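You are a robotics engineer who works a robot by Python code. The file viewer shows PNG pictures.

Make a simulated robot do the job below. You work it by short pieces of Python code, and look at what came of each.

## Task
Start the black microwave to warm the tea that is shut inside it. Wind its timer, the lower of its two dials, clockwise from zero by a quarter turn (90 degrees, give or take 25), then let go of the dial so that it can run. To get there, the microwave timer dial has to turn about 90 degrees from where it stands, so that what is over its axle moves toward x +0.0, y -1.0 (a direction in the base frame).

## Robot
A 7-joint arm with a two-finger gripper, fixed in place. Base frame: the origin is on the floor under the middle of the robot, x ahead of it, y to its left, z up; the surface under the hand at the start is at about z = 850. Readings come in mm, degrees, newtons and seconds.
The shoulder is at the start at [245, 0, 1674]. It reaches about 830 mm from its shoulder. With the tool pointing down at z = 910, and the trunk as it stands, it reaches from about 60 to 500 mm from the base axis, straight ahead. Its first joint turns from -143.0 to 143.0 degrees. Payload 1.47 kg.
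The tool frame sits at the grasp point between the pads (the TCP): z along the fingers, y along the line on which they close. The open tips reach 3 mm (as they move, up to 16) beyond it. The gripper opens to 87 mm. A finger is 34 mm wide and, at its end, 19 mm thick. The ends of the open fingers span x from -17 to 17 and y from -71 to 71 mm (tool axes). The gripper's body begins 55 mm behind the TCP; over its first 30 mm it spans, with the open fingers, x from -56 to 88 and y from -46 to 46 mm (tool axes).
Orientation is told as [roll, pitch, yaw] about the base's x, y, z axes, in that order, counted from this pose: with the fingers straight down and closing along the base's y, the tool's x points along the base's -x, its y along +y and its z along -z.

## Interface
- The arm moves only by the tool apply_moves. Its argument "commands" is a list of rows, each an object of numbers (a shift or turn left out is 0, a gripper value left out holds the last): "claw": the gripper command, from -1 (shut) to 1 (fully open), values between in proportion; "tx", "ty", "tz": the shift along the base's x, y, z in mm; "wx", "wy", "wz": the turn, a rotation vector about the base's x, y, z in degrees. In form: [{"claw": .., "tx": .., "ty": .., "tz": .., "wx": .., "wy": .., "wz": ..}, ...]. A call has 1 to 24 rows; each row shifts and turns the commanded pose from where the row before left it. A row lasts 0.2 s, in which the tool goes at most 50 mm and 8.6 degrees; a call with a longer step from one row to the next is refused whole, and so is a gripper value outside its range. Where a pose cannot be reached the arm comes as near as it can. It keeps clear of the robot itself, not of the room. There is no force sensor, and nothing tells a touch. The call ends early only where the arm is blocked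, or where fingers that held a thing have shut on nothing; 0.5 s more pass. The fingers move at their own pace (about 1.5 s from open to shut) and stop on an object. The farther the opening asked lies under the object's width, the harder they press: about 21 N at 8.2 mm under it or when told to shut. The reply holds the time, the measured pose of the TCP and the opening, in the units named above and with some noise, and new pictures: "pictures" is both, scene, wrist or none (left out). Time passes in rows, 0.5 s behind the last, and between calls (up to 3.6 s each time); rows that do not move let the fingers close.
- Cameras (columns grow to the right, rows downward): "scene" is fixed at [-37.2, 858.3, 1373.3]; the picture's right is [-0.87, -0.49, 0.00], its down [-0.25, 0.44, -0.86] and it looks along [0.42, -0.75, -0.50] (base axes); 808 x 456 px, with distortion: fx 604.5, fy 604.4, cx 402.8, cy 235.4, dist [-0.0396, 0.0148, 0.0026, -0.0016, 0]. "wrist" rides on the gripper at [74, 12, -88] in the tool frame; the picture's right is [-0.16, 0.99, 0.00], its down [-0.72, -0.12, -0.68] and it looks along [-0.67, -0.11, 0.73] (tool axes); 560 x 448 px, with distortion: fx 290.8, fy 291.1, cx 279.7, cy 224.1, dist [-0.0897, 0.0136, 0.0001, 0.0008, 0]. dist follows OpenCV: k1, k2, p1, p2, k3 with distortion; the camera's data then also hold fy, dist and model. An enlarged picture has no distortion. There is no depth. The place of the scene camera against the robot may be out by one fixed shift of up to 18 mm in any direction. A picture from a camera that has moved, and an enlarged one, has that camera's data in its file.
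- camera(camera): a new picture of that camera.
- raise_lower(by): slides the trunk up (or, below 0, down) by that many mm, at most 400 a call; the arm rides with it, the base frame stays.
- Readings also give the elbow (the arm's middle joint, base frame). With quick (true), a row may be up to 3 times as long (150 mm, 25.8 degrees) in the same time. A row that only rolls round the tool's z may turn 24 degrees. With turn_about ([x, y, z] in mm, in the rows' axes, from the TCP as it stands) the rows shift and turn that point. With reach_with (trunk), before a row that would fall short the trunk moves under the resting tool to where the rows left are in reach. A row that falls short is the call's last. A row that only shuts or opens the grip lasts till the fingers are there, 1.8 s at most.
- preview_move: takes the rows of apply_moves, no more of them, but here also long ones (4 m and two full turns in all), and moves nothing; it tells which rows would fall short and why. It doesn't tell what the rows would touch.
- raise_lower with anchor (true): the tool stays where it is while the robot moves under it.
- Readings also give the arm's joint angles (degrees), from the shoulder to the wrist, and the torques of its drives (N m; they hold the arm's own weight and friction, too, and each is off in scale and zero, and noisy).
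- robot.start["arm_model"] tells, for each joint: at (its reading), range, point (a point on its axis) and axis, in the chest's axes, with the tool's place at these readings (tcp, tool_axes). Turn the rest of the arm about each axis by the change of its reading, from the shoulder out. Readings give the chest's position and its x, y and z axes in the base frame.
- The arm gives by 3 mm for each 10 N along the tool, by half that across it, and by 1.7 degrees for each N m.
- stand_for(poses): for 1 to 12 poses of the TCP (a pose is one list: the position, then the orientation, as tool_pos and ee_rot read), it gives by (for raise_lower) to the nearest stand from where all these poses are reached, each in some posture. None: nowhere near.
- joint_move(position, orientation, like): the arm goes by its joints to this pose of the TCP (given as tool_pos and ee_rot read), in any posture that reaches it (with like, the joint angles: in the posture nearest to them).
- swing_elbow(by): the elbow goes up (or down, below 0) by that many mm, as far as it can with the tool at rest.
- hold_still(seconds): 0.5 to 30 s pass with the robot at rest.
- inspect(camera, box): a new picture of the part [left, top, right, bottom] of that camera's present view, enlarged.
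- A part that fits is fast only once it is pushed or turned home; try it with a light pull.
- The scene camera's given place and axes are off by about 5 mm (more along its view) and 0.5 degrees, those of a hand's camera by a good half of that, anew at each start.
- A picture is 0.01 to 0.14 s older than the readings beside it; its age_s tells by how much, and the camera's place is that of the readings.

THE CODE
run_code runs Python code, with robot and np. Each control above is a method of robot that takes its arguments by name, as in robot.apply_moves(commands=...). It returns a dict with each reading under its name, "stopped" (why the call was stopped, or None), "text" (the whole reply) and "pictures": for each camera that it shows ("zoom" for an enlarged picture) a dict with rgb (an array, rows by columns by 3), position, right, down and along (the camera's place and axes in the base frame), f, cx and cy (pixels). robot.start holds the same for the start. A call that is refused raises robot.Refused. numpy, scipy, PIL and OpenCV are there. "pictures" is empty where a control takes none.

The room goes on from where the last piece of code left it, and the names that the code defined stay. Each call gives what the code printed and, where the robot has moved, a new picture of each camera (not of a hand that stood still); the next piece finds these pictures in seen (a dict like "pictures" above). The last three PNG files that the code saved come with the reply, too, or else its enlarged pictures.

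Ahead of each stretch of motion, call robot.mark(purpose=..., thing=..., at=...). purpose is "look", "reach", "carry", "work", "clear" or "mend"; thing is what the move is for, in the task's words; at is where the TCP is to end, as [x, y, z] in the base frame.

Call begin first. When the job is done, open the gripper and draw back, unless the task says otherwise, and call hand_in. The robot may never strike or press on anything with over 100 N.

Request:
begin()

```text
The code runs in /workdir/runs/start0.
time: 0.0
tool_pos: [259.9, 346.2, 1132.9]
ee_rot: [0.2, 0.0, 0.0]
opening: 87.0
joint angles: [-89.5, 6.5, 2.5, 24.6, 5.3, -39.3, 90.3]
joint torques: [0.29, 9.15, 0.48, 2.86, 0.01, -0.15, -0.17]
elbow: [261.6, 184.2, 1315.7]
trunk travel left (down, up): [-964.0, 276.0]
chest position: [0.2, 0.6, 1589.4]
chest axes: [[1.0, 0.0004, 0.0], [-0.0004, 1.0, 0.0], [0.0, 0.0, 1.0]]
at 0 s; pictures: scene, wrist
```

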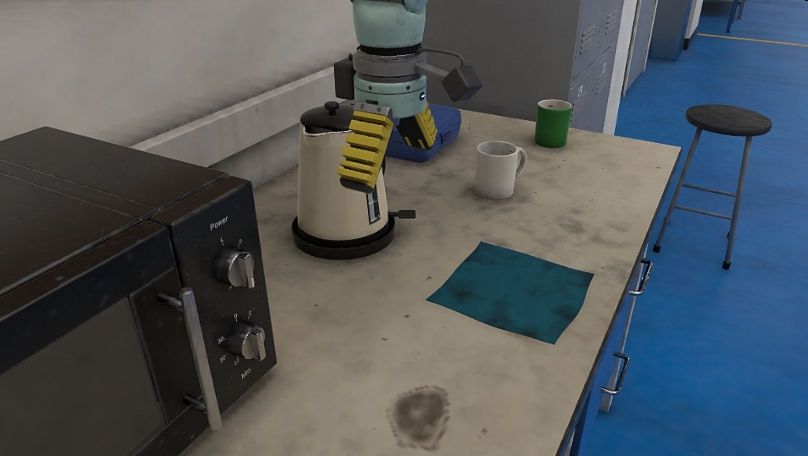

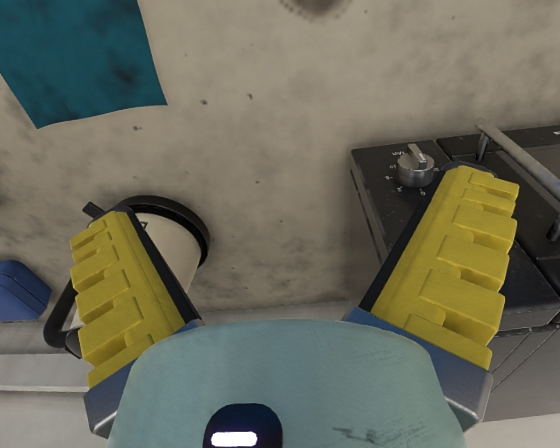

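```python
print(robot.start.keys())
print(robot.start['arm_model'])
for k,v in robot.start['pictures'].items(): print(k,{a:b for a,b in v.items() if a!='rgb'})
from PIL import Image
def save(p,n): Image.fromarray(p['rgb']).save(n)
z1=robot.inspect(camera='scene',box=[190,290,300,400])['pictures']['zoom']
z2=robot.inspect(camera='wrist',box=[360,115,470,225])['pictures']['zoom']
z3=robot.inspect(camera='scene',box=[100,160,390,450])['pictures']['zoom']
for z in (z1,z2,z3): print({a:b for a,b in z.items() if a!='rgb'}, z['rgb'].shape)
save(z1,'z1.png');save(z2,'z2.png');save(z3,'z3.png')
```

```text
dict_keys(['stopped', 'text', 'time', 'tool_pos', 'ee_rot', 'opening', 'joint angles', 'joint torques', 'elbow', 'trunk travel left (down, up)', 'chest position', 'chest axes', 'pictures', 'arm_model'])
{'at': [-89.48, 6.54, 2.47, 24.56, 5.26, -39.26, 90.26], 'range': [[-141.0, 141.0], [-24.0, 37.0], [-36.0, 36.0], [-17.0, 37.0], [-164.0, 164.0], [-39.0, 39.0], [-172.0, 172.0]], 'point': [[245.0, 0.0, 85.0], [245.1, 16.0, -92.4], [247.5, 47.5, -180.9], [260.2, 186.4, -272.7], [260.0, 227.9, -250.7], [259.4, 346.3, -273.9], [259.4, 346.4, -333.9]], 'axis': [[0.0, 0.0, -1.0], [2.9999, -0.0271, 0.0], [-0.017, -1.8838, -0.6716], [3.984, -0.1516, 0.3241], [-0.0043, 0.8844, 0.4666], [3.0, 0.0146, 0.0001], [0.0, 0.0008, -1.0]], 'slides': [False, False, False, False, False, False, False], 'tcp': [259.4, 346.5, -456.3], 'tool_axes': [[-1.0, -0.0004, 0.0], [-0.0004, 1.0, 0.0008], [0.0, 0.0008, -1.0]]}
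scene {'position': array([ -37.2,  858.3, 1373.3]), 'right': array([-0.8728, -0.4881,  0.    ]), 'down': array([-0.246 ,  0.4398, -0.8637]), 'along': array([ 0.4216, -0.7539, -0.5039]), 'f': 604.5, 'cx': 402.8, 'cy': 235.4, 'fy': 604.4, 'dist': array([-0.0396,  0.0148,  0.0026, -0.0016,  0.    ]), 'model': 'radial', 'age_s': 0.105}
wrist {'position': array([ 185.9,  358.2, 1222.7]), 'right': array([ 0.1579,  0.9875, -0.    ]), 'down': array([ 0.7248, -0.1159,  0.6791]), 'along': array([ 0.6707, -0.1073, -0.734 ]), 'f': 290.8, 'cx': 279.7, 'cy': 224.1, 'fy': 291.1, 'dist': array([-0.0897,  0.0136,  0.0001,  0.0008,  0.    ]), 'model': 'radial', 'age_s': 0.105}
{'position': array([ -37.2,  858.3, 1373.3]), 'right': array([-0.8728, -0.4881,  0.    ]), 'down': array([-0.246 ,  0.4398, -0.8637]), 'along': array([ 0.4216, -0.7539, -0.5039]), 'f': 2490.1, 'cx': 1055.6, 'cy': -224.8, 'age_s': 0.105} (455, 808, 3)
{'position': array([ 185.9,  358.2, 1222.7]), 'right': array([ 0.1579,  0.9875, -0.    ]), 'down': array([ 0.7248, -0.1159,  0.6791]), 'along': array([ 0.6707, -0.1073, -0.734 ]), 'f': 1119.7, 'cx': -261.2, 'cy': 441.9, 'age_s': 0.105} (445, 560, 3)
{'position': array([ -37.2,  858.3, 1373.3]), 'right': array([-0.8728, -0.4881,  0.    ]), 'down': array([-0.246 ,  0.4398, -0.8637]), 'along': array([ 0.4216, -0.7539, -0.5039]), 'f': 940.5, 'cx': 651.3, 'cy': 118.9, 'age_s': 0.105} (455, 808, 3)
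at 0 s; pictures: z1.png, z2.png, z3.png
```

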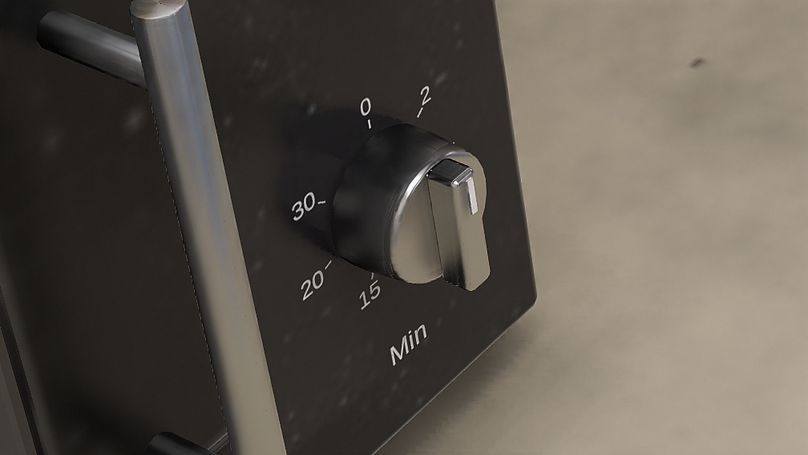

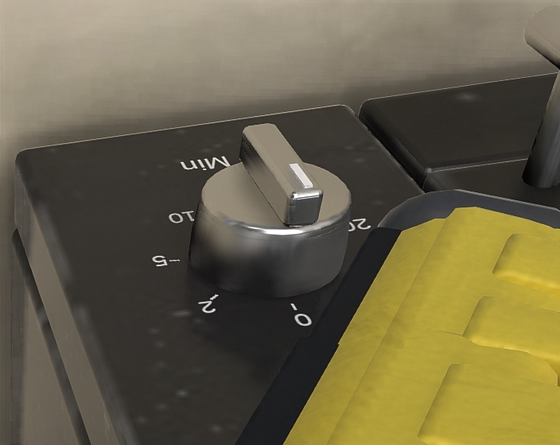

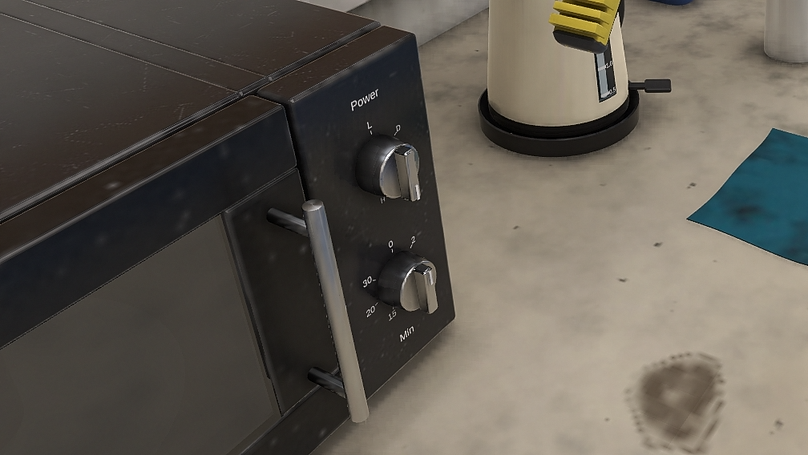

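```python
import cv2
def ray(p,u,v):
    if 'dist' in p:
        K=np.array([[p['f'],0,p['cx']],[0,p['fy'],p['cy']],[0,0,1.]])
        x,y=cv2.undistortPoints(np.array([[[u,v]]],float),K,np.array(p['dist']))[0,0]
    else:
        x,y=(u-p['cx'])/p['f'],(v-p['cy'])/p['f']
    d=p['right']*x+p['down']*y+p['along']
    return np.array(p['position'],float),d/np.linalg.norm(d)
def tri(*obs):
    A=np.zeros((3,3));b=np.zeros(3);rs=[]
    for p,u,v in obs:
        o,d=ray(p,u,v);M=np.eye(3)-np.outer(d,d);A+=M;b+=M@o;rs.append((o,M))
    X=np.linalg.solve(A,b)
    return X,[ (M@(X-o)).round(1) for o,M in rs]
def proj(p,X):
    d=np.array(X,float)-p['position'];c=np.array([d@p['right'],d@p['down'],d@p['along']])
    if 'dist' in p:
        K=np.array([[p['f'],0,p['cx']],[0,p['fy'],p['cy']],[0,0,1.]])
        return cv2.projectPoints(c[None],np.zeros(3),np.zeros(3),K,np.array(p['dist']))[0][0,0]
    return np.array([p['cx']+p['f']*c[0]/c[2],p['cy']+p['f']*c[1]/c[2]])
pts={'mk_top':((469,179),(308,186)),'mk_bot':((475,213),(294,165)),'rb+y':((469,291),(272,124)),'rb-y':((489,277),(247,126)),
'0':((366,106),(303,320)),'2':((426,96),(207,306)),'Min':((408,345),(205,164)),'t0':((369,124),(293,306)),'t2':((420,112),(214,296)),'corner':((536,300),(18,152))}
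for k,(a,b) in pts.items():
    X,r=tri((z1,*a),(z2,*b));print(k,X.round(1),r)
z4=robot.inspect(camera='scene',box=[215,310,280,372])['pictures']['zoom']
z5=robot.inspect(camera='wrist',box=[385,135,445,200])['pictures']['zoom']
z6=robot.inspect(camera='wrist',box=[340,100,560,276])['pictures']['zoom']
save(z4,'z4.png');save(z5,'z5.png');save(z6,'z6.png')
```

```text
mk_top [356.6 483.9 951.3] [array([5.3, 1. , 4. ]), array([-5.3, -1. , -4. ])]
mk_bot [356.4 484.1 940. ] [array([5.6, 1.1, 4. ]), array([-5.6, -1.1, -4. ])]
rb+y [358.9 487.7 913.5] [array([5.1, 1.1, 3.5]), array([-5.1, -1.1, -3.5])]
rb-y [358.3 480.5 913.3] [array([5.3, 1.1, 3.6]), array([-5.3, -1.1, -3.6])]
0 [390.8 483.8 964.1] [array([5.7, 0.8, 5.1]), array([-5.7, -0.8, -5.1])]
2 [391.6 461.5 951.9] [array([5.7, 0.8, 4.8]), array([-5.7, -0.8, -4.8])]
Min [391.6 483.4 876. ] [array([5.7, 1.2, 3.9]), array([-5.7, -1.2, -3.9])]
t0 [391.1 483.6 957.4] [array([5.6, 0.8, 4.9]), array([-5.6, -0.8, -4.9])]
t2 [391.4 464.6 948.2] [array([5.5, 0.8, 4.7]), array([-5.5, -0.8, -4.7])]
corner [395.4 426.4 845.5] [array([5.3, 1.2, 3.3]), array([-5.3, -1.2, -3.3])]
at 0 s; pictures: z4.png, z5.png, z6.png
```

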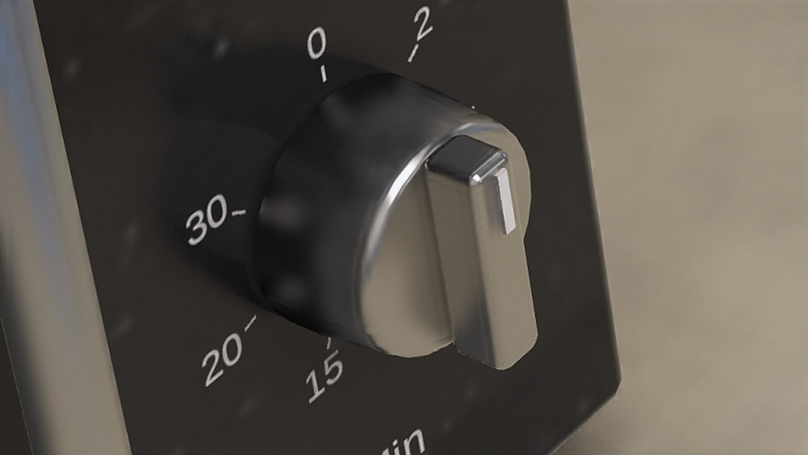

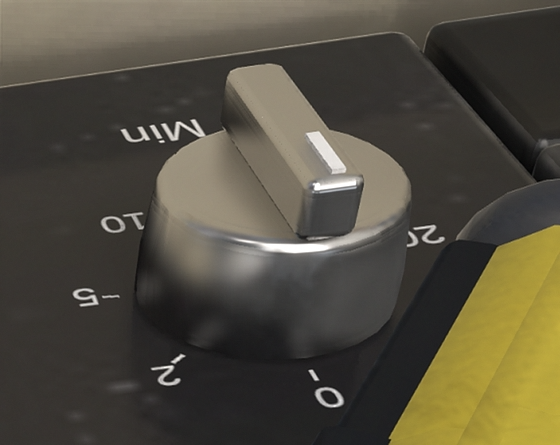

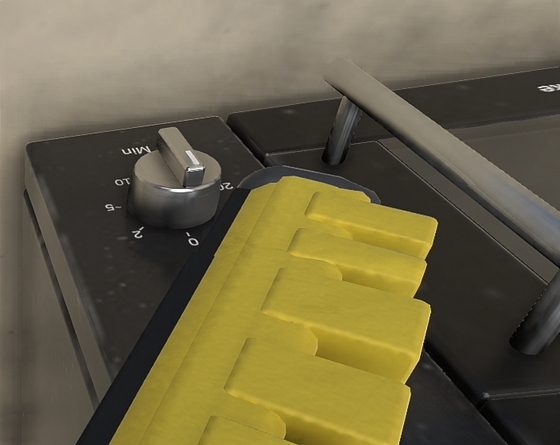

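```python
from scipy.spatial.transform import Rotation as Rot
S=robot.start['pictures']['scene'];W0=robot.start['pictures']['wrist']
def onplane(p,u,v,ax,val):
    o,d=ray(p,u,v);return o+d*(val-o[ax])/d[ax]
for n,(u,v) in {'edge far':(681,148),'edge near':(556,455),'kettle base front':(345,258),'lever':(405,213),'cloth':(510,292),'mug':(495,195)}.items(): print(n,onplane(S,u,v,2,850).round())
print('origin col',[proj(S,[0,0,z]).round() for z in (0,500,850,1200)])
print('handle bottom',tri((z3,359,420),(z6,333,63)))
print('handle post low',tri((z3,314,374),(z6,335,160)))
print('handle post up',tri((z3,272,214),(z6,527,345)))
print('power dial',onplane(z3,413,175,0,352),'timer',onplane(z3,430,290,0,352))
R0=np.diag([-1.,1,-1])
def rpy(R): return Rot.from_matrix(R@R0.T).as_euler('xyz',degrees=True)
def Rof(e): return Rot.from_euler('xyz',e,degrees=True).as_matrix()@R0
def Rg(roll,tilt=0):
    # tool z along +x, tool x up at roll 0; roll about +x ; tilt: fingers downward
    R=np.array([[0,0,1.],[0,-1,0],[1,0,0]]).T
    return Rot.from_rotvec([np.radians(roll),0,0]).as_matrix()@Rot.from_rotvec([0,np.radians(tilt),0]).as_matrix()@R
print(Rg(0),np.linalg.det(Rg(0)))
import warnings;warnings.filterwarnings('ignore')
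for r0 in (0,-90,180,90):
    poses=[[x,480,935,*rpy(Rg(r0+a))] for x,a in ((280,0),(355,0),(355,45),(355,90),(280,90))]
    print(r0,robot.stand_for(poses=[list(map(float,p)) for p in poses])['text'])
```

```text
edge far [  34. -593.  850.]
edge near [ 32. 400. 850.]
kettle base front [447. 184. 850.]
lever [437.   2. 850.]
cloth [181. 143. 850.]
mug [ 320. -148.  850.]
origin col [array([573., 588.]), array([613., 436.]), array([653., 278.]), array([709.,  48.])]
handle bottom (array([350.0029179 , 571.62847222, 889.63568482]), [array([4.4, 1. , 2.9]), array([-4.4, -1. , -2.9])])
handle post low (array([388.02111066, 570.98795417, 915.15928728]), [array([6.2, 1. , 5. ]), array([-6.2, -1. , -5. ])])
handle post up (array([ 388.09139292,  570.81208724, 1048.18921533]), [array([5.2, 0.1, 6.6]), array([-5.2, -0.1, -6.6])])
power dial [ 352.          484.02124834 1029.12164248] timer [352.         484.59351581 931.41614686]
[[ 0.  0.  1.]
 [ 0. -1.  0.]
 [ 1.  0.  0.]] 1.0
0 by: None
-90 by: None
180 by: None
90 by: None
at 0 s; pictures: scene, wrist
```

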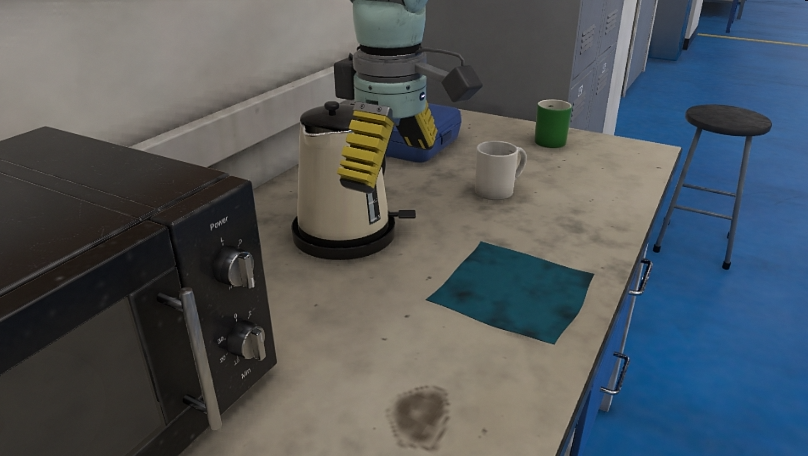

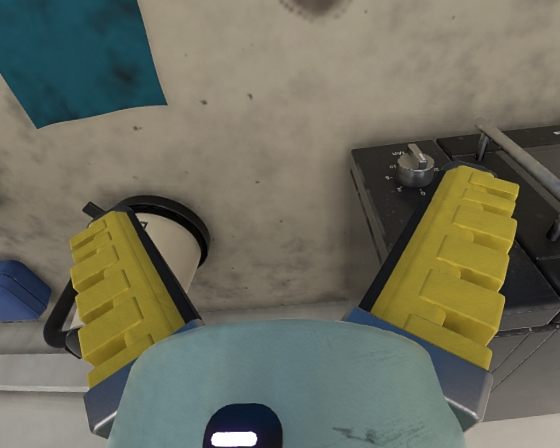

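```python
from scipy.optimize import least_squares
am=robot.start['arm_model'];q0=np.array(am['at']);rng=np.array(am['range']);PT=np.array(am['point']);AX=np.array(am['axis'])
chest0=np.array(robot.start['chest position'])
def fk(q,dz=0,full=False):
    R=np.eye(3);t=np.zeros(3);P=[]
    for i in range(7):
        P.append(R@PT[i]+t+chest0+[0,0,dz])
        Ri=Rot.from_rotvec(AX[i]*np.radians(q[i]-q0[i])).as_matrix()
        t=t+R@(PT[i]-Ri@PT[i]);R=R@Ri
    p=R@np.array(am['tcp'])+t+chest0+[0,0,dz];Rt=R@np.array(am['tool_axes']).T
    return (p,Rt,np.array(P)) if full else (p,Rt)
def ik(p,R,qi,dz=None,dzi=-200):
    def f(x):
        a,b=fk(x[:7],x[7] if dz is None else dz)
        return np.r_[a-p,Rot.from_matrix(b@R.T).as_rotvec()*300,1e-3*(x[:7]-qi),1e-4*(x[7]-dzi)]
    s=least_squares(f,np.r_[np.clip(qi,rng[:,0]+.01,rng[:,1]-.01),dzi],bounds=(np.r_[rng[:,0],-964],np.r_[rng[:,1],276]),max_nfev=60)
    return s.x,np.linalg.norm(s.fun[:6])
rs=np.random.RandomState(0)
for tilt in (0,15,30,45):
    out=[]
    for k in range(12):
        x,e=ik(np.array([355,480,935]),Rg(0,tilt),rs.uniform(rng[:,0],rng[:,1]))
        out.append((e,x))
    out.sort(key=lambda a:a[0])
    print(tilt)
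    for e,x in out[:5]: print('  ',round(e,1),x.round())
for tilt in (0,10,20,30,45,60):
    for spin in (0,180):
        R=Rg(0,tilt)@Rot.from_rotvec([0,0,np.radians(spin)]).as_matrix()
        print(tilt,spin,rpy(R).round(),robot.stand_for(poses=[[355,480,935,*map(float,rpy(R))]])['text'])
```

```text
0
   59.4 [ -99.   22.   -8.    5.  -96.  -36.  -89. -562.]
   59.4 [ -99.   22.   -8.    5.  -96.  -36.  -89. -562.]
   59.4 [ -99.   22.   -8.    5.  -96.  -36.  -89. -562.]
   59.4 [ -99.   22.   -8.    5.  -96.  -36.  -89. -562.]
   59.4 [ -99.   22.   -8.    5.  -96.  -36.  -89. -562.]
15
   57.7 [-100.   22.    9.    4.  111.   25.   96. -514.]
   57.7 [-100.   22.    9.    4.  111.   25.   96. -513.]
   57.7 [-100.   22.    9.    4.  111.   25.   96. -513.]
   58.5 [-100.   22.   -7.    7.  -81.  -36.  -90. -514.]
   58.5 [-100.   22.   -7.    7.  -81.  -36.  -90. -514.]
30
   54.3 [ -98.   22.    8.    2.  124.   23.   99. -470.]
   54.3 [ -98.   22.    8.    2.  124.   23.   99. -470.]
   54.3 [ -98.   22.    8.    2.  124.   23.   99. -470.]
   54.3 [ -98.   22.    8.    2.  124.   23.   99. -470.]
   54.3 [ -98.   22.    8.    2.  124.   23.   99. -470.]
45
   50.7 [ -95.   22.    7.    1.  138.   21.   97. -433.]
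   50.7 [ -95.   22.    7.    1.  138.   21.   97. -433.]
   50.7 [ -95.   22.    7.    1.  138.   21.   97. -433.]
   50.7 [ -95.   22.    7.    1.  138.   21.   97. -433.]
   51.8 [ -95.   22.   -4.   10.  -50.  -35.  -95. -432.]
0 0 [180.  90.   0.] by: -600.0
0 180 [  0. -90.   0.] by: -600.0
10 0 [  0.  80. 180.] by: -600.0
10 180 [ -0. -80.   0.] by: -600.0
20 0 [  0.  70. 180.] by: -500.0
20 180 [ -0. -70.   0.] by: -500.0
30 0 [  0.  60. 180.] by: -500.0
30 180 [ -0. -60.   0.] by: -500.0
45 0 [  0.  45. 180.] by: -500.0
45 180 [ -0. -45.   0.] by: -500.0
60 0 [  0.  30. 180.] by: -400.0
60 180 [ -0. -30.   0.] by: -400.0
at 0 s; pictures: scene, wrist
```

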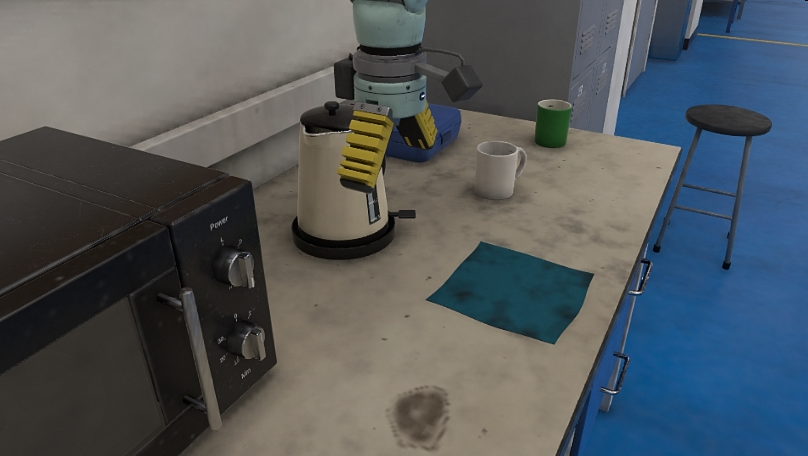

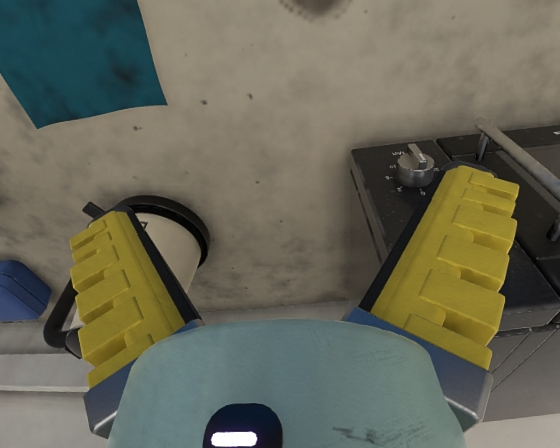

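```python
def rv(a,d): return Rot.from_rotvec(np.array(a,float)*np.radians(d)).as_matrix()
def fk(q,dz=0,full=False):
    p=chest0+np.array([245,0,dz]);R=rv([0,0,-1],q[0]);P=[p.copy()]
    def adv(L):
        nonlocal p
        p=p+R@np.array([0,0,-L]);P.append(p.copy())
    for i in range(3): R=R@rv([0,-1,0],q[1]);adv(47)
    for i in range(2): R=R@rv([-1,0,0],q[2]);adv(47)
    for i in range(4): R=R@rv([0,-1,0],q[3]);adv(47)
    R=R@rv([0,0,-1],q[4]);adv(48)
    for i in range(3): R=R@rv([0,-1,0],q[5]);adv(47 if i<2 else 60)
    R=R@rv([0,0,-1],q[6]);adv(122.4)
    Rt=R@R0
    return (p,Rt,np.array(P)) if full else (p,Rt)
p,R,P=fk(q0,0,True);print(p.round(1),R.round(3));print((P-chest0).round(1))
for dz in (-450,-480,-500,-520,-550,-600):
  for X in (280,300,320,355):
    x,e=ik(np.array([X,480,938]),Rg(0),np.array([-100,25,0,0,-90,-33,-90.]),dz=dz)
    print(dz,X,round(e,1),x[:7].round(),fk(x[:7],dz,True)[2][:,2].round().astype(int))
print(robot.preview_move(commands=[{'wy':-45,'tz':-30},{'wy':-45,'tz':-30}]))
```

```text
[ 259.7  347.1 1132.8] [[-1.    -0.     0.   ]
 [-0.     1.     0.001]
 [-0.     0.001 -1.   ]]
[[ 245.     0.     0. ]
 [ 245.     5.4  -46.7]
 [ 245.1   16.   -92.5]
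 [ 245.3   31.8 -136.7]
 [ 247.5   47.5 -181. ]
 [ 251.6   63.2 -225.1]
 [ 255.6   95.9 -258.6]
 [ 258.7  139.6 -275.6]
 [ 260.2  186.5 -272.8]
 [ 260.   228.1 -250.9]
 [ 259.8  270.5 -228.5]
 [ 259.6  316.6 -237.8]
 [ 259.5  346.4 -274.2]
 [ 259.5  346.4 -334.2]
 [ 259.5  346.5 -456.6]]
-450 280 26.5 [-111.   26.   -3.   -2.  -82.  -38.  -70.] [1139 1097 1068 1059 1049 1040 1029 1017 1004  989  974  959  948  947
  945]
-450 300 21.1 [-109.   26.   -3.   -2.  -83.  -37.  -70.] [1139 1097 1068 1058 1049 1039 1028 1016 1002  987  972  956  946  945
  944]
-450 320 16.2 [-107.   26.   -3.   -2.  -84.  -37.  -70.] [1139 1097 1068 1058 1048 1038 1027 1014 1001  985  970  954  944  944
  942]
-450 355 9.2 [-102.   26.   -3.   -2.  -85.  -36.  -70.] [1139 1097 1068 1058 1047 1037 1026 1013  998  983  967  951  942  941
  940]
-480 280 19.4 [-111.   27.   -3.   -2.  -83.  -38.  -73.] [1109 1068 1040 1033 1026 1020 1011 1002  991  979  966  953  944  943
  942]
-480 300 13.8 [-109.   27.   -3.   -2.  -84.  -38.  -73.] [1109 1068 1040 1033 1026 1019 1011 1001  990  977  964  951  942  942
  941]
-480 320 8.9 [-106.   27.   -3.   -2.  -84.  -37.  -73.] [1109 1068 1040 1033 1026 1018 1010 1000  988  976  963  949  941  941
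  940]
-480 355 1.8 [-102.   27.   -3.   -2.  -86.  -36.  -73.] [1109 1068 1040 1032 1025 1017 1009  998  987  973  960  947  939  939
  938]
-500 280 15.3 [-111.   28.   -3.   -2.  -84.  -38.  -75.] [1089 1048 1022 1017 1012 1007 1000  992  983  972  962  950  942  942
  941]
-500 300 9.7 [-109.   28.   -3.   -2.  -84.  -38.  -75.] [1089 1048 1021 1016 1011 1006  999  991  982  971  960  948  941  940
  940]
-500 320 4.8 [-106.   28.   -3.   -2.  -85.  -37.  -75.] [1089 1048 1021 1016 1011 1005  999  991  981  970  958  947  939  939
  939]
-500 355 0.0 [-102.   25.   -3.    2.  -89.  -36.  -83.] [1089 1047 1017 1006  995  984  974  965  958  953  947  941  938  938
  938]
-520 280 11.8 [-111.   29.   -3.   -2.  -85.  -39.  -77.] [1069 1028 1003 1000  997  994  989  983  976  966  957  947  941  940
  940]
-520 300 6.2 [-109.   29.   -3.   -2.  -85.  -38.  -77.] [1069 1028 1003 1000  996  993  989  982  975  965  956  946  939  939
  939]
-520 320 1.2 [-106.   29.   -3.   -2.  -86.  -38.  -77.] [1069 1028 1003  999  996  993  988  982  974  964  954  945  938  938
  938]
-520 355 0.0 [-103.   25.   -3.    4.  -91.  -36.  -90.] [1069 1027  996  984  971  959  949  943  939  939  939  938  938  938
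  938]
-550 280 7.8 [-111.   30.   -3.   -2.  -86.  -39.  -81.] [1039  999  975  975  975  975  973  970  965  958  951  944  939  939
  939]
-550 300 2.1 [-109.   30.   -3.   -2.  -86.  -38.  -81.] [1039  999  975  975  975  974  973  969  964  957  950  943  938  938
  938]
-550 320 0.0 [-104.   27.   -5.    2.  -91.  -38.  -89.] [1039  998  970  964  957  951  946  942  940  940  939  938  938  938
  938]
-550 355 0.0 [-104.   25.   -3.    5.  -93.  -36.  -97.] [1039  997  967  954  942  930  922  918  919  924  930  935  938  938
  938]
-600 280 4.2 [-112.   32.   -3.   -2.  -88.  -39.  -87.] [989 950 929 934 939 944 947 948 947 945 943 940 938 938 938]
-600 300 0.0 [-105.   30.   -6.    0.  -91.  -39.  -92.] [989 949 926 927 927 928 929 931 932 934 935 937 938 938 938]
-600 320 0.0 [-104.   28.   -5.    4.  -95.  -38.  -99.] [989 948 922 917 913 908 906 908 912 919 926 933 938 938 938]
-600 355 0.0 [-104.   26.   -2.    6.  -95.  -36. -105.] [989 947 919 910 900 891 887 889 895 907 919 931 938 938 938]
{'stopped': None, 'text': "would fall short: row 2 (row 2: the arm can't take that pose from this posture; short by 24.0 mm and 36.0 degrees; the last pose is in reach with the trunk moved by -200.0 mm; with reach_with the robot looks for a place from which the rows are in reach)", 'would fall short': "row 2 (row 2: the arm can't take that pose from this posture; short by 24.0 mm and 36.0 degrees; the last pose is in reach with the trunk moved by -200.0 mm; with reach_with the robot looks for a place from which the rows are in reach)", 'pictures': {}}
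at 0 s; pictures: scene, wrist
```

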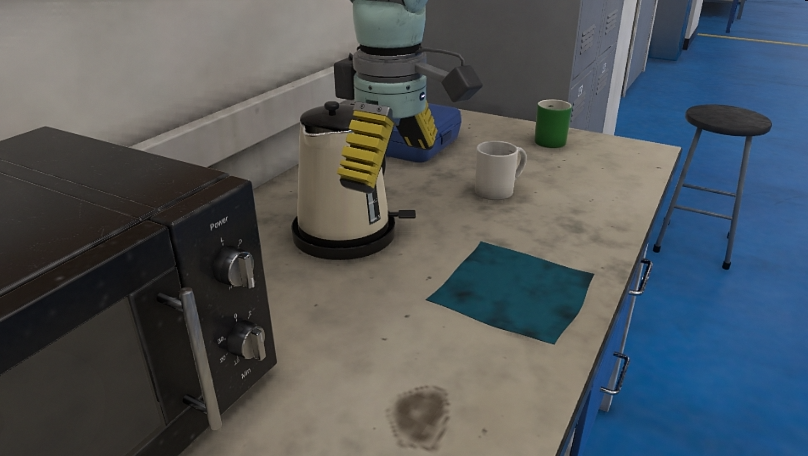

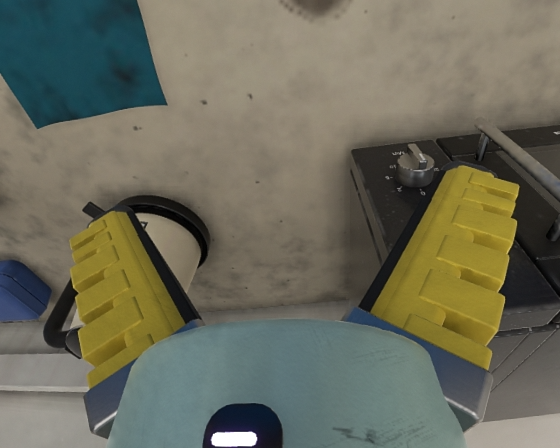

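```python
P0=np.array([259.7,346.5,1133.]);PG=np.array([305,477,945.])
def pose(s,yb=20,ye=6):
    p=P0+(PG-P0)*s
    R=rv([0,1,0],-90*s)@R0
    # lean outwards (fingers toward +y) about the un-rolled tool x
    R=R@rv([-1,0,0],yb*np.sin(np.pi*s)+ye*s)@rv([0,0,1],-180*s)
    return p,R
print(pose(.5)[1][:,2],pose(1)[1].round(2))
def dik(q,p,R,dz,n=12):
    q=q.copy()
    for it in range(n):
        a,b=fk(q,dz);e=np.r_[p-a,Rot.from_matrix(R@b.T).as_rotvec()*300]
        if np.linalg.norm(e)<.05: break
        J=np.zeros((6,7))
        for i in range(7):
            d=np.zeros(7);d[i]=.01;a2,b2=fk(q+d,dz);J[:,i]=np.r_[a2-a,Rot.from_matrix(b2@b.T).as_rotvec()*300]/.01
        for k in range(3):
            dq=J.T@np.linalg.solve(J@J.T+.05*np.eye(6),e)
            bad=((q>=rng[:,1]-1e-6)&(dq>0))|((q<=rng[:,0]+1e-6)&(dq<0))
            if not bad.any():break
            J[:,bad]=0
        q=np.clip(q+dq*min(1,8/np.abs(dq).max()),rng[:,0],rng[:,1])
    return q,np.linalg.norm(e)
for yb in (0,20):
  print('yb',yb)
  for s in np.linspace(0,1,11):
    p,R=pose(s,yb);qi=q0+(np.array([-103,25,-3,4,-91,-36,-90])-q0)*s;row=[]
    for dz in range(0,-561,-40):
        q,e=dik(qi,p,R,dz,20)
        row.append('%4d'%fk(q,dz,True)[2][:12,2].min() if e<.5 else '   .')
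    print('%.1f'%s,' '.join(row))
```

```text
[ 0.65089522  0.39073113 -0.65089522] [[ 0.    0.1   0.99]
 [-0.   -0.99  0.1 ]
 [ 1.   -0.   -0.  ]]
yb 0
0.0 1315 1311 1305    .    .    .    .    .    .    .    .    .    .    .    .
0.1 1312 1286 1276 1267    .    .    .    .    .    .    .    .    .    .    .
0.2 1306 1282 1255 1242 1230 1218    .    .    .    .    .    .    .    .    .
0.3 1277 1274 1251 1223 1207 1195 1183    .    .    .    .    .    .    .    .
0.4    . 1242 1238 1220 1190 1172 1159    .    .    .    .    .    .    .    .
0.5    .    . 1204 1199 1190 1160 1137 1124    .    .    .    .    .    .    .
0.6    .    .    .    . 1157 1152 1131 1101 1086    .    .    .    .    .    .
0.7    .    .    .    .    .    . 1107 1101 1072 1043    .    .    .    .  955
0.8    .    .    .    .    .    .    .    . 1055 1042 1013  987  964  943  927
0.9    .    .    .    .    .    .    .    .    .    . 1001  982  954  931  908
1.0    .    .    .    .    .    .    .    .    .    .    .    .  946  922  896
yb 20
0.0 1315 1311 1305    .    .    .    .    .    .    .    .    .    .    .    .
0.1 1303 1271 1259 1251 1237    .    .    .    .    .    .    .    .    .    .
0.2 1290 1262 1230 1207 1196 1181 1167 1151    .    .    .    .    .    .    .
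0.3 1263 1250 1222 1190 1162 1144 1129 1113 1101 1085    .    .    .    .    .
0.4 1227 1224 1212 1184 1152 1123 1099 1082 1064 1050 1038 1024    .    .    .
0.5    . 1187 1184 1176 1147 1117 1087 1062 1042 1021 1005  993  979    .    .
0.6    .    . 1148 1143 1139 1113 1085 1055 1028 1006  984  966  952  939    .
0.7    .    .    .    . 1102 1097 1084 1056 1026 1000  977  954  934  917  904
0.8    .    .    .    .    .    . 1055 1050 1031 1003  975  951  929  908  890
0.9    .    .    .    .    .    .    .    . 1010 1000  984  957  930  908  886
1.0    .    .    .    .    .    .    .    .    .    .    .    .  946  922  896
at 0 s; pictures: none, as the robot has not moved
```

```python
def sim(sm,yb,dzf=-510,verbose=False):
    q=q0.copy();worst=0;low=9999
    seq=[(s,0) for s in np.linspace(0,sm,11)[1:]]+[(sm,d) for d in np.linspace(0,dzf,27)[1:]]+[(s,dzf) for s in np.linspace(sm,1,15)[1:]]
    for i,(s,dz) in enumerate(seq):
        q,e=dik(q,*pose(s,yb),dz,15);P=fk(q,dz,True)[2];worst=max(worst,e);low=min(low,P[:12,2].min())
        if verbose and i%2==1: print('%.2f %d e%.1f'%(s,dz,e),q.round(),int(P[:12,2].min()),P[8].round(),int(P[:12,0].max()))
    return round(worst,1),round(low)
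for sm in (.4,.45):
    for yb in (20,25,30): print(sm,yb,sim(sm,yb))
sim(.45,25,verbose=True)
def rows_to(poses,p,R,claw=None):
    rows=[]
    for pp,RR in poses:
        w=np.degrees(Rot.from_matrix(RR@R.T).as_rotvec());d=pp-p
        r=dict(tx=float(d[0]),ty=float(d[1]),tz=float(d[2]),wx=float(w[0]),wy=float(w[1]),wz=float(w[2]))
        if claw is not None: r['claw']=float(claw)
        rows.append(r);p,R=pp,RR
    return rows
for sm in (.4,.43,.45):
    r1=rows_to([pose(s,25) for s in np.linspace(0,sm,14)[1:]],P0,R0)
    print(sm,max(np.linalg.norm([r['wx'],r['wy'],r['wz']]) for r in r1),robot.preview_move(commands=r1)['text'])
```

```text
0.4 20 (np.float64(99.3), 905)
0.4 25 (np.float64(140.0), 904)
0.4 30 (np.float64(121.1), 903)
0.45 20 (np.float64(89.4), 908)
0.45 25 (np.float64(3.1), 933)
0.45 30 (np.float64(0.0), 910)
0.09 0 e0.0 [-99.   5.   7.  24.   5. -35.  81.] 1304 [ 257.  170. 1305.] 260
0.18 0 e0.0 [-109.    4.   11.   23.    2.  -31.   72.] 1295 [ 254.  160. 1295.] 264
0.27 0 e0.0 [-121.    3.   14.   20.   -3.  -27.   65.] 1270 [ 246.  157. 1288.] 263
0.36 0 e0.0 [-133.    4.   16.   15.  -10.  -24.   57.] 1237 [ 229.  162. 1283.] 248
0.45 0 e0.0 [-141.    8.   15.    7.  -25.  -19.   51.] 1204 [ 189.  178. 1283.] 245
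0.45 -39 e0.0 [-138.    5.   16.   14.  -16.  -25.   42.] 1201 [ 217.  167. 1247.] 245
0.45 -78 e0.0 [-135.    3.   18.   19.  -12.  -29.   37.] 1199 [ 232.  165. 1219.] 258
0.45 -117 e0.0 [-131.    3.   20.   23.   -8.  -32.   33.] 1194 [ 242.  168. 1194.] 270
0.45 -156 e0.0 [-127.    3.   22.   26.   -4.  -36.   29.] 1171 [ 248.  174. 1171.] 277
0.45 -196 e0.0 [-123.    4.   23.   28.   -1.  -39.   25.] 1144 [ 252.  182. 1150.] 281
0.45 -235 e0.0 [-115.    6.    8.   30.  -34.  -39.   -0.] 1088 [ 201.  179. 1102.] 245
0.45 -274 e0.0 [-113.    8.    1.   30.  -51.  -39.  -14.] 1061 [ 169.  189. 1081.] 245
0.45 -313 e0.0 [-112.   10.   -4.   31.  -63.  -39.  -25.] 1042 [ 145.  202. 1069.] 245
0.45 -353 e0.0 [-111.   13.   -7.   30.  -73.  -39.  -33.] 1023 [ 126.  215. 1062.] 245
0.45 -392 e0.0 [-110.   16.  -11.   30.  -81.  -39.  -40.] 1009 [ 112.  227. 1058.] 245
0.45 -431 e0.0 [-107.   19.  -14.   29.  -89.  -39.  -45.] 999 [ 103.  236. 1057.] 245
0.45 -470 e0.0 [-101.   22.  -20.   27.  -97.  -39.  -47.] 986 [  99.  240. 1056.] 245
0.45 -510 e3.1 [ -82.   24.  -36.   23. -108.  -39.  -40.] 972 [ 113.  226. 1055.] 258
0.53 -510 e0.0 [ -84.   22.  -36.   23. -111.  -36.  -53.] 958 [ 106.  222. 1033.] 254
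0.61 -510 e0.0 [ -84.   19.  -36.   22. -114.  -33.  -64.] 946 [ 103.  221. 1010.] 254
0.69 -510 e0.0 [ -81.   18.  -36.   20. -117.  -32.  -72.] 938 [106. 225. 988.] 257
0.76 -510 e0.0 [ -78.   18.  -34.   17. -119.  -33.  -79.] 933 [113. 234. 968.] 260
0.84 -510 e0.0 [ -75.   18.  -32.   13. -117.  -35.  -84.] 933 [125. 250. 954.] 266
0.92 -510 e0.0 [ -74.   21.  -29.    7. -111.  -37.  -86.] 944 [139. 271. 950.] 270
1.00 -510 e0.0 [-86.  25. -19.   3. -99. -39. -87.] 946 [137. 298. 953.] 252
0.4 7.259654900899675 every row is in reach
0.43 7.806355258567701 every row is in reach
0.45 8.170200449326247 every row is in reach
at 0 s; pictures: scene, wrist
```

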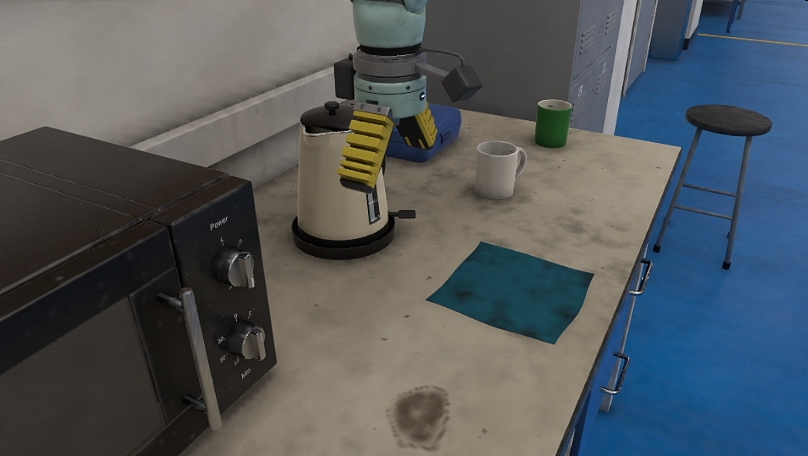

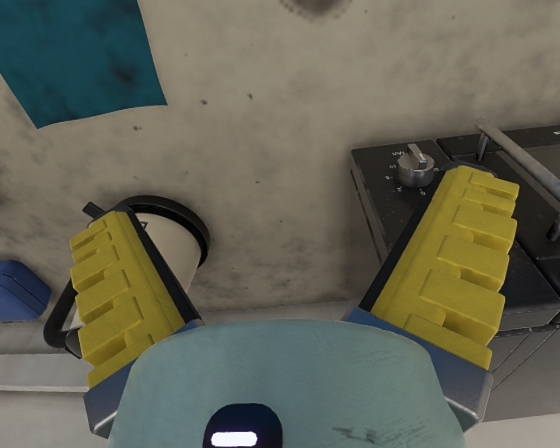

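```python
PH=np.array([292,470,1052.])
def pose(s,yb=20,ye=8):
    p=P0+(PH-P0)*np.array([s**2,1-(1-s)**1.8,s**1.3])
    R=rv([0,1,0],-90*s)@R0@rv([-1,0,0],yb*np.sin(np.pi*s)+ye*s)@rv([0,0,1],-180*s)
    return p,R
for sm in (.4,.45,.5):
    for yb in (10,15,20): print(sm,yb,sim(sm,yb,-400))
sim(.5,15,-400,True)
for sm in (.45,.5):
    r1=rows_to([pose(s,15) for s in np.linspace(0,sm,15)[1:]],P0,R0)
    print(sm,pose(sm,15)[0],max(np.linalg.norm([r['wx'],r['wy'],r['wz']]) for r in r1),robot.preview_move(commands=r1)['text'])
```

```text
0.4 10 (np.float64(84.5), 1050)
0.4 15 (np.float64(88.1), 1039)
0.4 20 (np.float64(80.7), 1011)
0.45 10 (np.float64(42.7), 1050)
0.45 15 (np.float64(77.5), 1039)
0.45 20 (np.float64(76.1), 1010)
0.5 10 (np.float64(187.2), 1051)
0.5 15 (np.float64(41.0), 1039)
0.5 20 (np.float64(0.0), 1028)
0.10 0 e0.0 [-100.    6.    7.   24.    4.  -37.   79.] 1314 [ 251.  188. 1315.] 256
0.20 0 e0.0 [-112.    7.   12.   21.    2.  -34.   68.] 1314 [ 240.  192. 1315.] 252
0.30 0 e0.0 [-124.    7.   15.   18.   -2.  -31.   55.] 1306 [ 222.  198. 1315.] 245
0.40 0 e0.0 [-137.    9.   17.   12.   -9.  -27.   42.] 1281 [ 192.  207. 1317.] 245
0.50 0 e0.0 [-134.   16.   13.    2.  -36.  -21.   36.] 1255 [ 143.  233. 1334.] 245
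0.50 -30 e0.0 [-141.   12.   17.    9.  -20.  -26.   25.] 1252 [ 164.  217. 1296.] 245
0.50 -61 e0.0 [-140.   10.   19.   13.  -16.  -30.   21.] 1250 [ 178.  214. 1269.] 245
0.50 -92 e0.0 [-138.    9.   20.   16.  -13.  -33.   17.] 1247 [ 187.  214. 1247.] 245
0.50 -123 e0.0 [-137.    9.   21.   19.  -11.  -36.   13.] 1228 [ 193.  217. 1228.] 245
0.50 -153 e0.0 [-135.    9.   23.   21.  -10.  -38.   10.] 1206 [ 196.  222. 1211.] 245
0.50 -184 e4.6 [-141.    9.   29.   20.    2.  -39.   11.] 1199 [ 203.  229. 1207.] 245
0.50 -215 e17.5 [-141.   11.   30.   20.   -1.  -39.    6.] 1179 [ 195.  239. 1191.] 245
0.50 -246 e27.9 [-141.   13.   28.   19.   -8.  -39.   -1.] 1159 [ 180.  250. 1177.] 245
0.50 -276 e35.3 [-141.   16.   27.   18.  -16.  -39.   -7.] 1143 [ 164.  260. 1166.] 245
0.50 -307 e39.6 [-141.   19.   26.   17.  -23.  -39.  -13.] 1130 [ 149.  268. 1159.] 245
0.50 -338 e41.0 [-141.   21.   25.   16.  -30.  -39.  -19.] 1119 [ 137.  275. 1153.] 245
0.50 -369 e39.8 [-141.   24.   24.   15.  -37.  -39.  -24.] 1106 [ 127.  278. 1148.] 245
0.50 -400 e36.1 [-141.   26.   23.   15.  -43.  -39.  -29.] 1093 [ 119.  280. 1144.] 245
0.57 -400 e23.3 [-141.   24.   22.   16.  -45.  -39.  -42.] 1073 [ 118.  275. 1116.] 245
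0.64 -400 e9.1 [-141.   21.   22.   17.  -47.  -39.  -55.] 1054 [ 119.  269. 1091.] 245
0.71 -400 e0.0 [-141.   20.   21.   17.  -52.  -38.  -67.] 1041 [ 117.  265. 1071.] 245
0.79 -400 e0.0 [-141.   20.   20.   15.  -58.  -37.  -76.] 1039 [ 111.  266. 1060.] 245
0.86 -400 e0.0 [-141.   21.   19.   12.  -65.  -35.  -84.] 1040 [ 106.  268. 1052.] 245
0.93 -400 e0.0 [-141.   22.   18.    9.  -72.  -34.  -89.] 1043 [ 100.  271. 1048.] 245
1.00 -400 e0.0 [-140.   24.   17.    4.  -80.  -33.  -90.] 1052 [  93.  278. 1053.] 245
0.45 [ 266.24075     427.89634497 1104.31457513] 7.251009481665657 every row is in reach
0.5 [ 267.775       434.53393829 1100.10377795] 8.069550584146867 every row is in reach
at 0 s; pictures: scene, wrist
```

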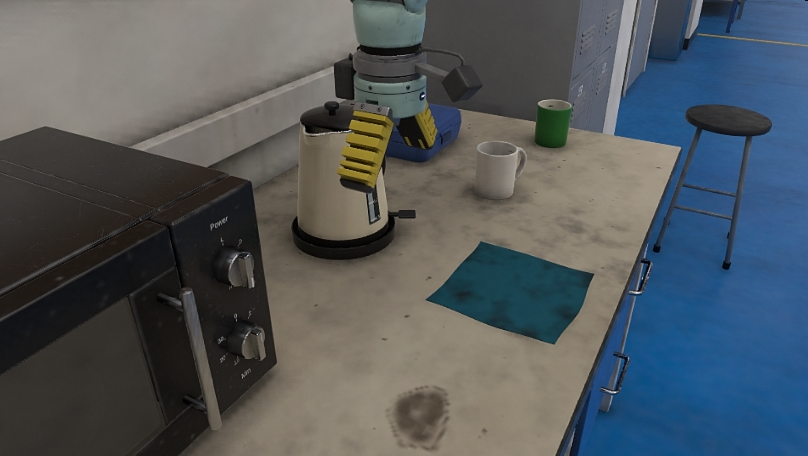

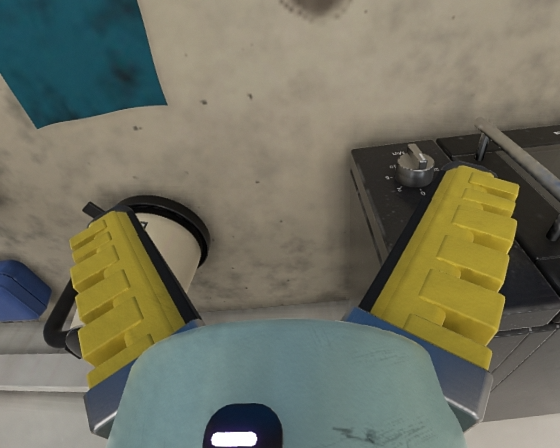

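```python
for yb in (26,32):
    print(yb,sim(.5,yb,-400,True))
    r1=rows_to([pose(s,yb) for s in np.linspace(0,.5,17)[1:]],P0,R0)
    print(max(np.linalg.norm([r['wx'],r['wy'],r['wz']]) for r in r1),robot.preview_move(commands=r1)['text'])
zg0=robot.inspect(camera='scene',box=[310,40,500,200])['pictures']['zoom'];save(zg0,'zg0.png')
```

```text
0.10 0 e0.0 [-100.    5.    7.   25.    4.  -36.   80.] 1310 [ 254.  177. 1310.] 258
0.20 0 e0.0 [-112.    5.   12.   23.    2.  -32.   70.] 1305 [ 249.  171. 1305.] 262
0.30 0 e0.0 [-125.    4.   16.   20.   -2.  -29.   60.] 1295 [ 239.  172. 1302.] 259
0.40 0 e0.0 [-138.    5.   19.   16.   -8.  -26.   49.] 1268 [ 220.  178. 1300.] 245
0.50 0 e0.0 [-141.    8.   16.   10.  -26.  -23.   34.] 1240 [ 183.  188. 1296.] 245
0.50 -30 e0.0 [-139.    6.   17.   14.  -21.  -26.   28.] 1238 [ 199.  183. 1270.] 245
0.50 -61 e0.0 [-137.    5.   18.   18.  -18.  -29.   23.] 1235 [ 209.  183. 1247.] 245
0.50 -92 e0.0 [-134.    5.   19.   21.  -15.  -32.   19.] 1227 [ 217.  186. 1227.] 247
0.50 -123 e0.0 [-132.    5.   21.   23.  -12.  -34.   16.] 1209 [ 221.  190. 1209.] 253
0.50 -153 e0.0 [-130.    5.   22.   25.  -10.  -36.   12.] 1188 [ 225.  196. 1193.] 257
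0.50 -184 e0.0 [-128.    6.   23.   26.   -8.  -39.    9.] 1168 [ 226.  203. 1177.] 258
0.50 -215 e0.0 [-121.    8.   13.   28.  -30.  -39.   -8.] 1127 [ 195.  204. 1142.] 245
0.50 -246 e0.0 [-118.   10.    7.   28.  -44.  -39.  -19.] 1103 [ 170.  211. 1123.] 245
0.50 -276 e0.0 [-116.   12.    2.   28.  -53.  -39.  -28.] 1086 [ 151.  219. 1111.] 245
0.50 -307 e0.0 [-115.   13.   -1.   28.  -61.  -39.  -35.] 1069 [ 136.  228. 1103.] 245
0.50 -338 e0.0 [-114.   15.   -4.   28.  -68.  -39.  -41.] 1056 [ 123.  237. 1097.] 245
0.50 -369 e0.0 [-112.   18.   -6.   27.  -74.  -39.  -46.] 1045 [ 113.  245. 1093.] 245
0.50 -400 e0.0 [-110.   20.   -9.   26.  -80.  -39.  -49.] 1036 [ 106.  251. 1091.] 245
0.57 -400 e0.0 [-110.   19.   -8.   26.  -80.  -37.  -60.] 1025 [ 105.  249. 1073.] 245
0.64 -400 e0.0 [-111.   18.   -7.   24.  -81.  -36.  -70.] 1017 [ 106.  250. 1058.] 245
0.71 -400 e0.0 [-112.   18.   -6.   22.  -83.  -35.  -79.] 1012 [ 107.  252. 1045.] 245
0.79 -400 e0.0 [-113.   18.   -4.   20.  -85.  -34.  -87.] 1011 [ 108.  257. 1034.] 245
0.86 -400 e0.0 [-114.   18.   -3.   17.  -88.  -34.  -93.] 1012 [ 109.  263. 1027.] 245
0.93 -400 e0.0 [-115.   19.   -1.   14.  -90.  -35.  -97.] 1015 [ 110.  271. 1023.] 245
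1.00 -400 e0.0 [-116.   21.    0.    9.  -92.  -36.  -99.] 1025 [ 109.  282. 1026.] 245
26 (np.float64(0.0), 1011)
7.445230446016595 every row is in reach
0.10 0 e0.0 [-100.    5.    7.   25.    4.  -35.   80.] 1307 [ 255.  170. 1308.] 260
0.20 0 e0.0 [-112.    3.   12.   24.    1.  -31.   71.] 1300 [ 253.  160. 1301.] 267
0.30 0 e0.0 [-125.    3.   17.   21.   -4.  -27.   63.] 1288 [ 249.  159. 1296.] 269
0.40 0 e0.0 [-139.    3.   19.   17.  -10.  -25.   53.] 1259 [ 234.  164. 1293.] 258
0.50 0 e0.0 [-141.    6.   16.   12.  -28.  -22.   37.] 1231 [ 200.  171. 1285.] 245
0.50 -30 e0.0 [-138.    4.   17.   16.  -23.  -25.   31.] 1228 [ 215.  168. 1260.] 245
0.50 -61 e0.0 [-136.    4.   18.   19.  -19.  -28.   26.] 1226 [ 225.  168. 1239.] 254
0.50 -92 e0.0 [-133.    3.   20.   22.  -16.  -30.   22.] 1219 [ 232.  171. 1220.] 263
0.50 -123 e0.0 [-131.    3.   21.   24.  -13.  -33.   18.] 1201 [ 237.  176. 1202.] 269
0.50 -153 e0.0 [-128.    4.   22.   26.  -10.  -35.   14.] 1182 [ 240.  182. 1185.] 272
0.50 -184 e0.0 [-125.    4.   23.   28.   -7.  -37.   11.] 1161 [ 242.  189. 1169.] 274
0.50 -215 e0.0 [-123.    6.   24.   29.   -6.  -39.    7.] 1140 [ 241.  197. 1153.] 273
0.50 -246 e0.0 [-118.    8.   12.   30.  -31.  -39.  -13.] 1097 [ 201.  199. 1116.] 245
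0.50 -276 e0.0 [-117.    9.    7.   31.  -43.  -39.  -24.] 1075 [ 175.  207. 1099.] 245
0.50 -307 e0.0 [-116.   11.    3.   31.  -52.  -39.  -33.] 1056 [ 155.  217. 1088.] 245
0.50 -338 e0.0 [-115.   14.   -0.   30.  -60.  -39.  -41.] 1041 [ 138.  227. 1082.] 245
0.50 -369 e0.0 [-114.   16.   -3.   30.  -66.  -39.  -47.] 1029 [ 125.  236. 1078.] 245
0.50 -400 e0.0 [-113.   18.   -5.   29.  -72.  -39.  -51.] 1021 [ 115.  244. 1076.] 245
0.57 -400 e0.0 [-114.   17.   -3.   28.  -71.  -37.  -62.] 1010 [ 117.  243. 1059.] 245
0.64 -400 e0.0 [-116.   17.   -1.   27.  -71.  -36.  -73.] 1003 [ 119.  244. 1044.] 245
0.71 -400 e0.0 [-118.   16.    1.   25.  -71.  -35.  -81.] 999 [ 120.  247. 1033.] 245
0.79 -400 e0.0 [-121.   17.    3.   22.  -74.  -35.  -89.] 1000 [ 120.  252. 1024.] 245
0.86 -400 e0.0 [-123.   17.    6.   19.  -76.  -35.  -95.] 1005 [ 117.  259. 1020.] 245
0.93 -400 e0.0 [-126.   19.    8.   14.  -80.  -35.  -98.] 1012 [ 112.  268. 1021.] 245
1.00 -400 e0.0 [-128.   22.    9.    8.  -84.  -35.  -97.] 1031 [ 104.  280. 1032.] 245
32 (np.float64(0.0), 1000)
7.675717112487702 every row is in reach
at 0 s; pictures: scene, wrist, zg0.png
```

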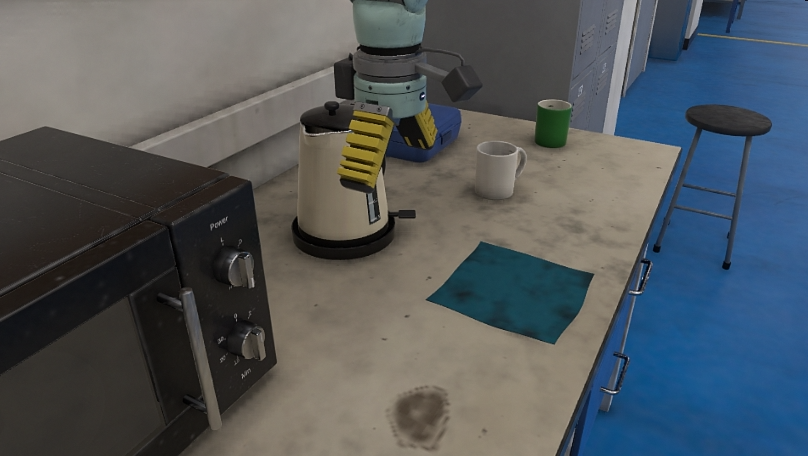

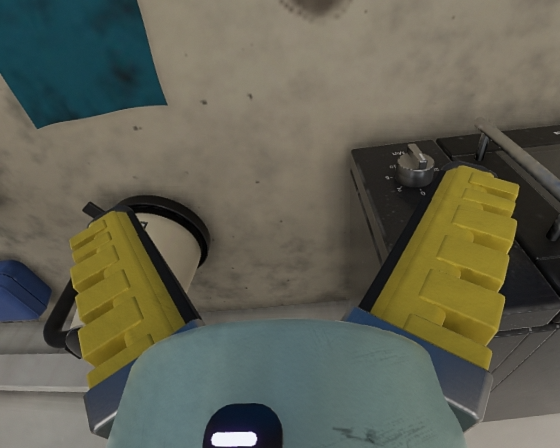

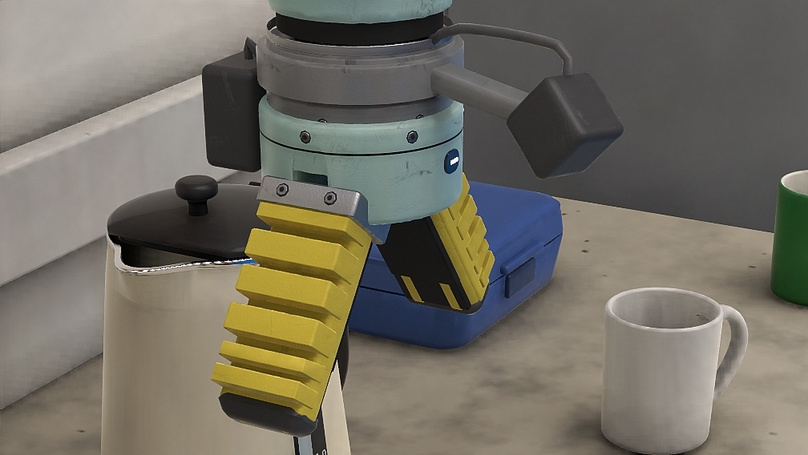

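```python
YB=28
robot.mark(purpose='reach',thing='microwave timer dial',at=[362,480,938])
r1=rows_to([pose(s,YB) for s in np.linspace(0,.5,16)[1:]],P0,R0,claw=0.52)
print(max(np.linalg.norm([r['wx'],r['wy'],r['wz']]) for r in r1))
o=robot.apply_moves(commands=r1);print(o['text']);print(pose(.5,YB)[0],rpy(pose(.5,YB)[1]))
```

```text
8.017756162193477
time: 3.6
tool_pos: [267.4, 434.9, 1100.3]
ee_rot: [-49.7, -22.0, 113.9]
opening: 67.6
joint angles: [-127.4, 8.0, 8.9, 11.9, -39.4, -22.4, 31.7]
joint torques: [-0.59, 8.24, 4.25, 5.37, -1.46, -0.43, -0.2]
elbow: [185.6, 177.5, 1288.5]
joints allow a turn about the tool's z of: [140.0, -200.0]
trunk travel left (down, up): [-964.0, 276.0]
chest position: [0.2, 0.6, 1589.9]
chest axes: [[1.0, 0.0, 0.0], [0.0, 1.0, 0.0], [0.0, 0.0, 1.0]]
[ 267.775       434.53393829 1100.10377795] [-49.70045247 -22.00635963 113.83820765]
at 4 s; pictures: scene, wrist
```

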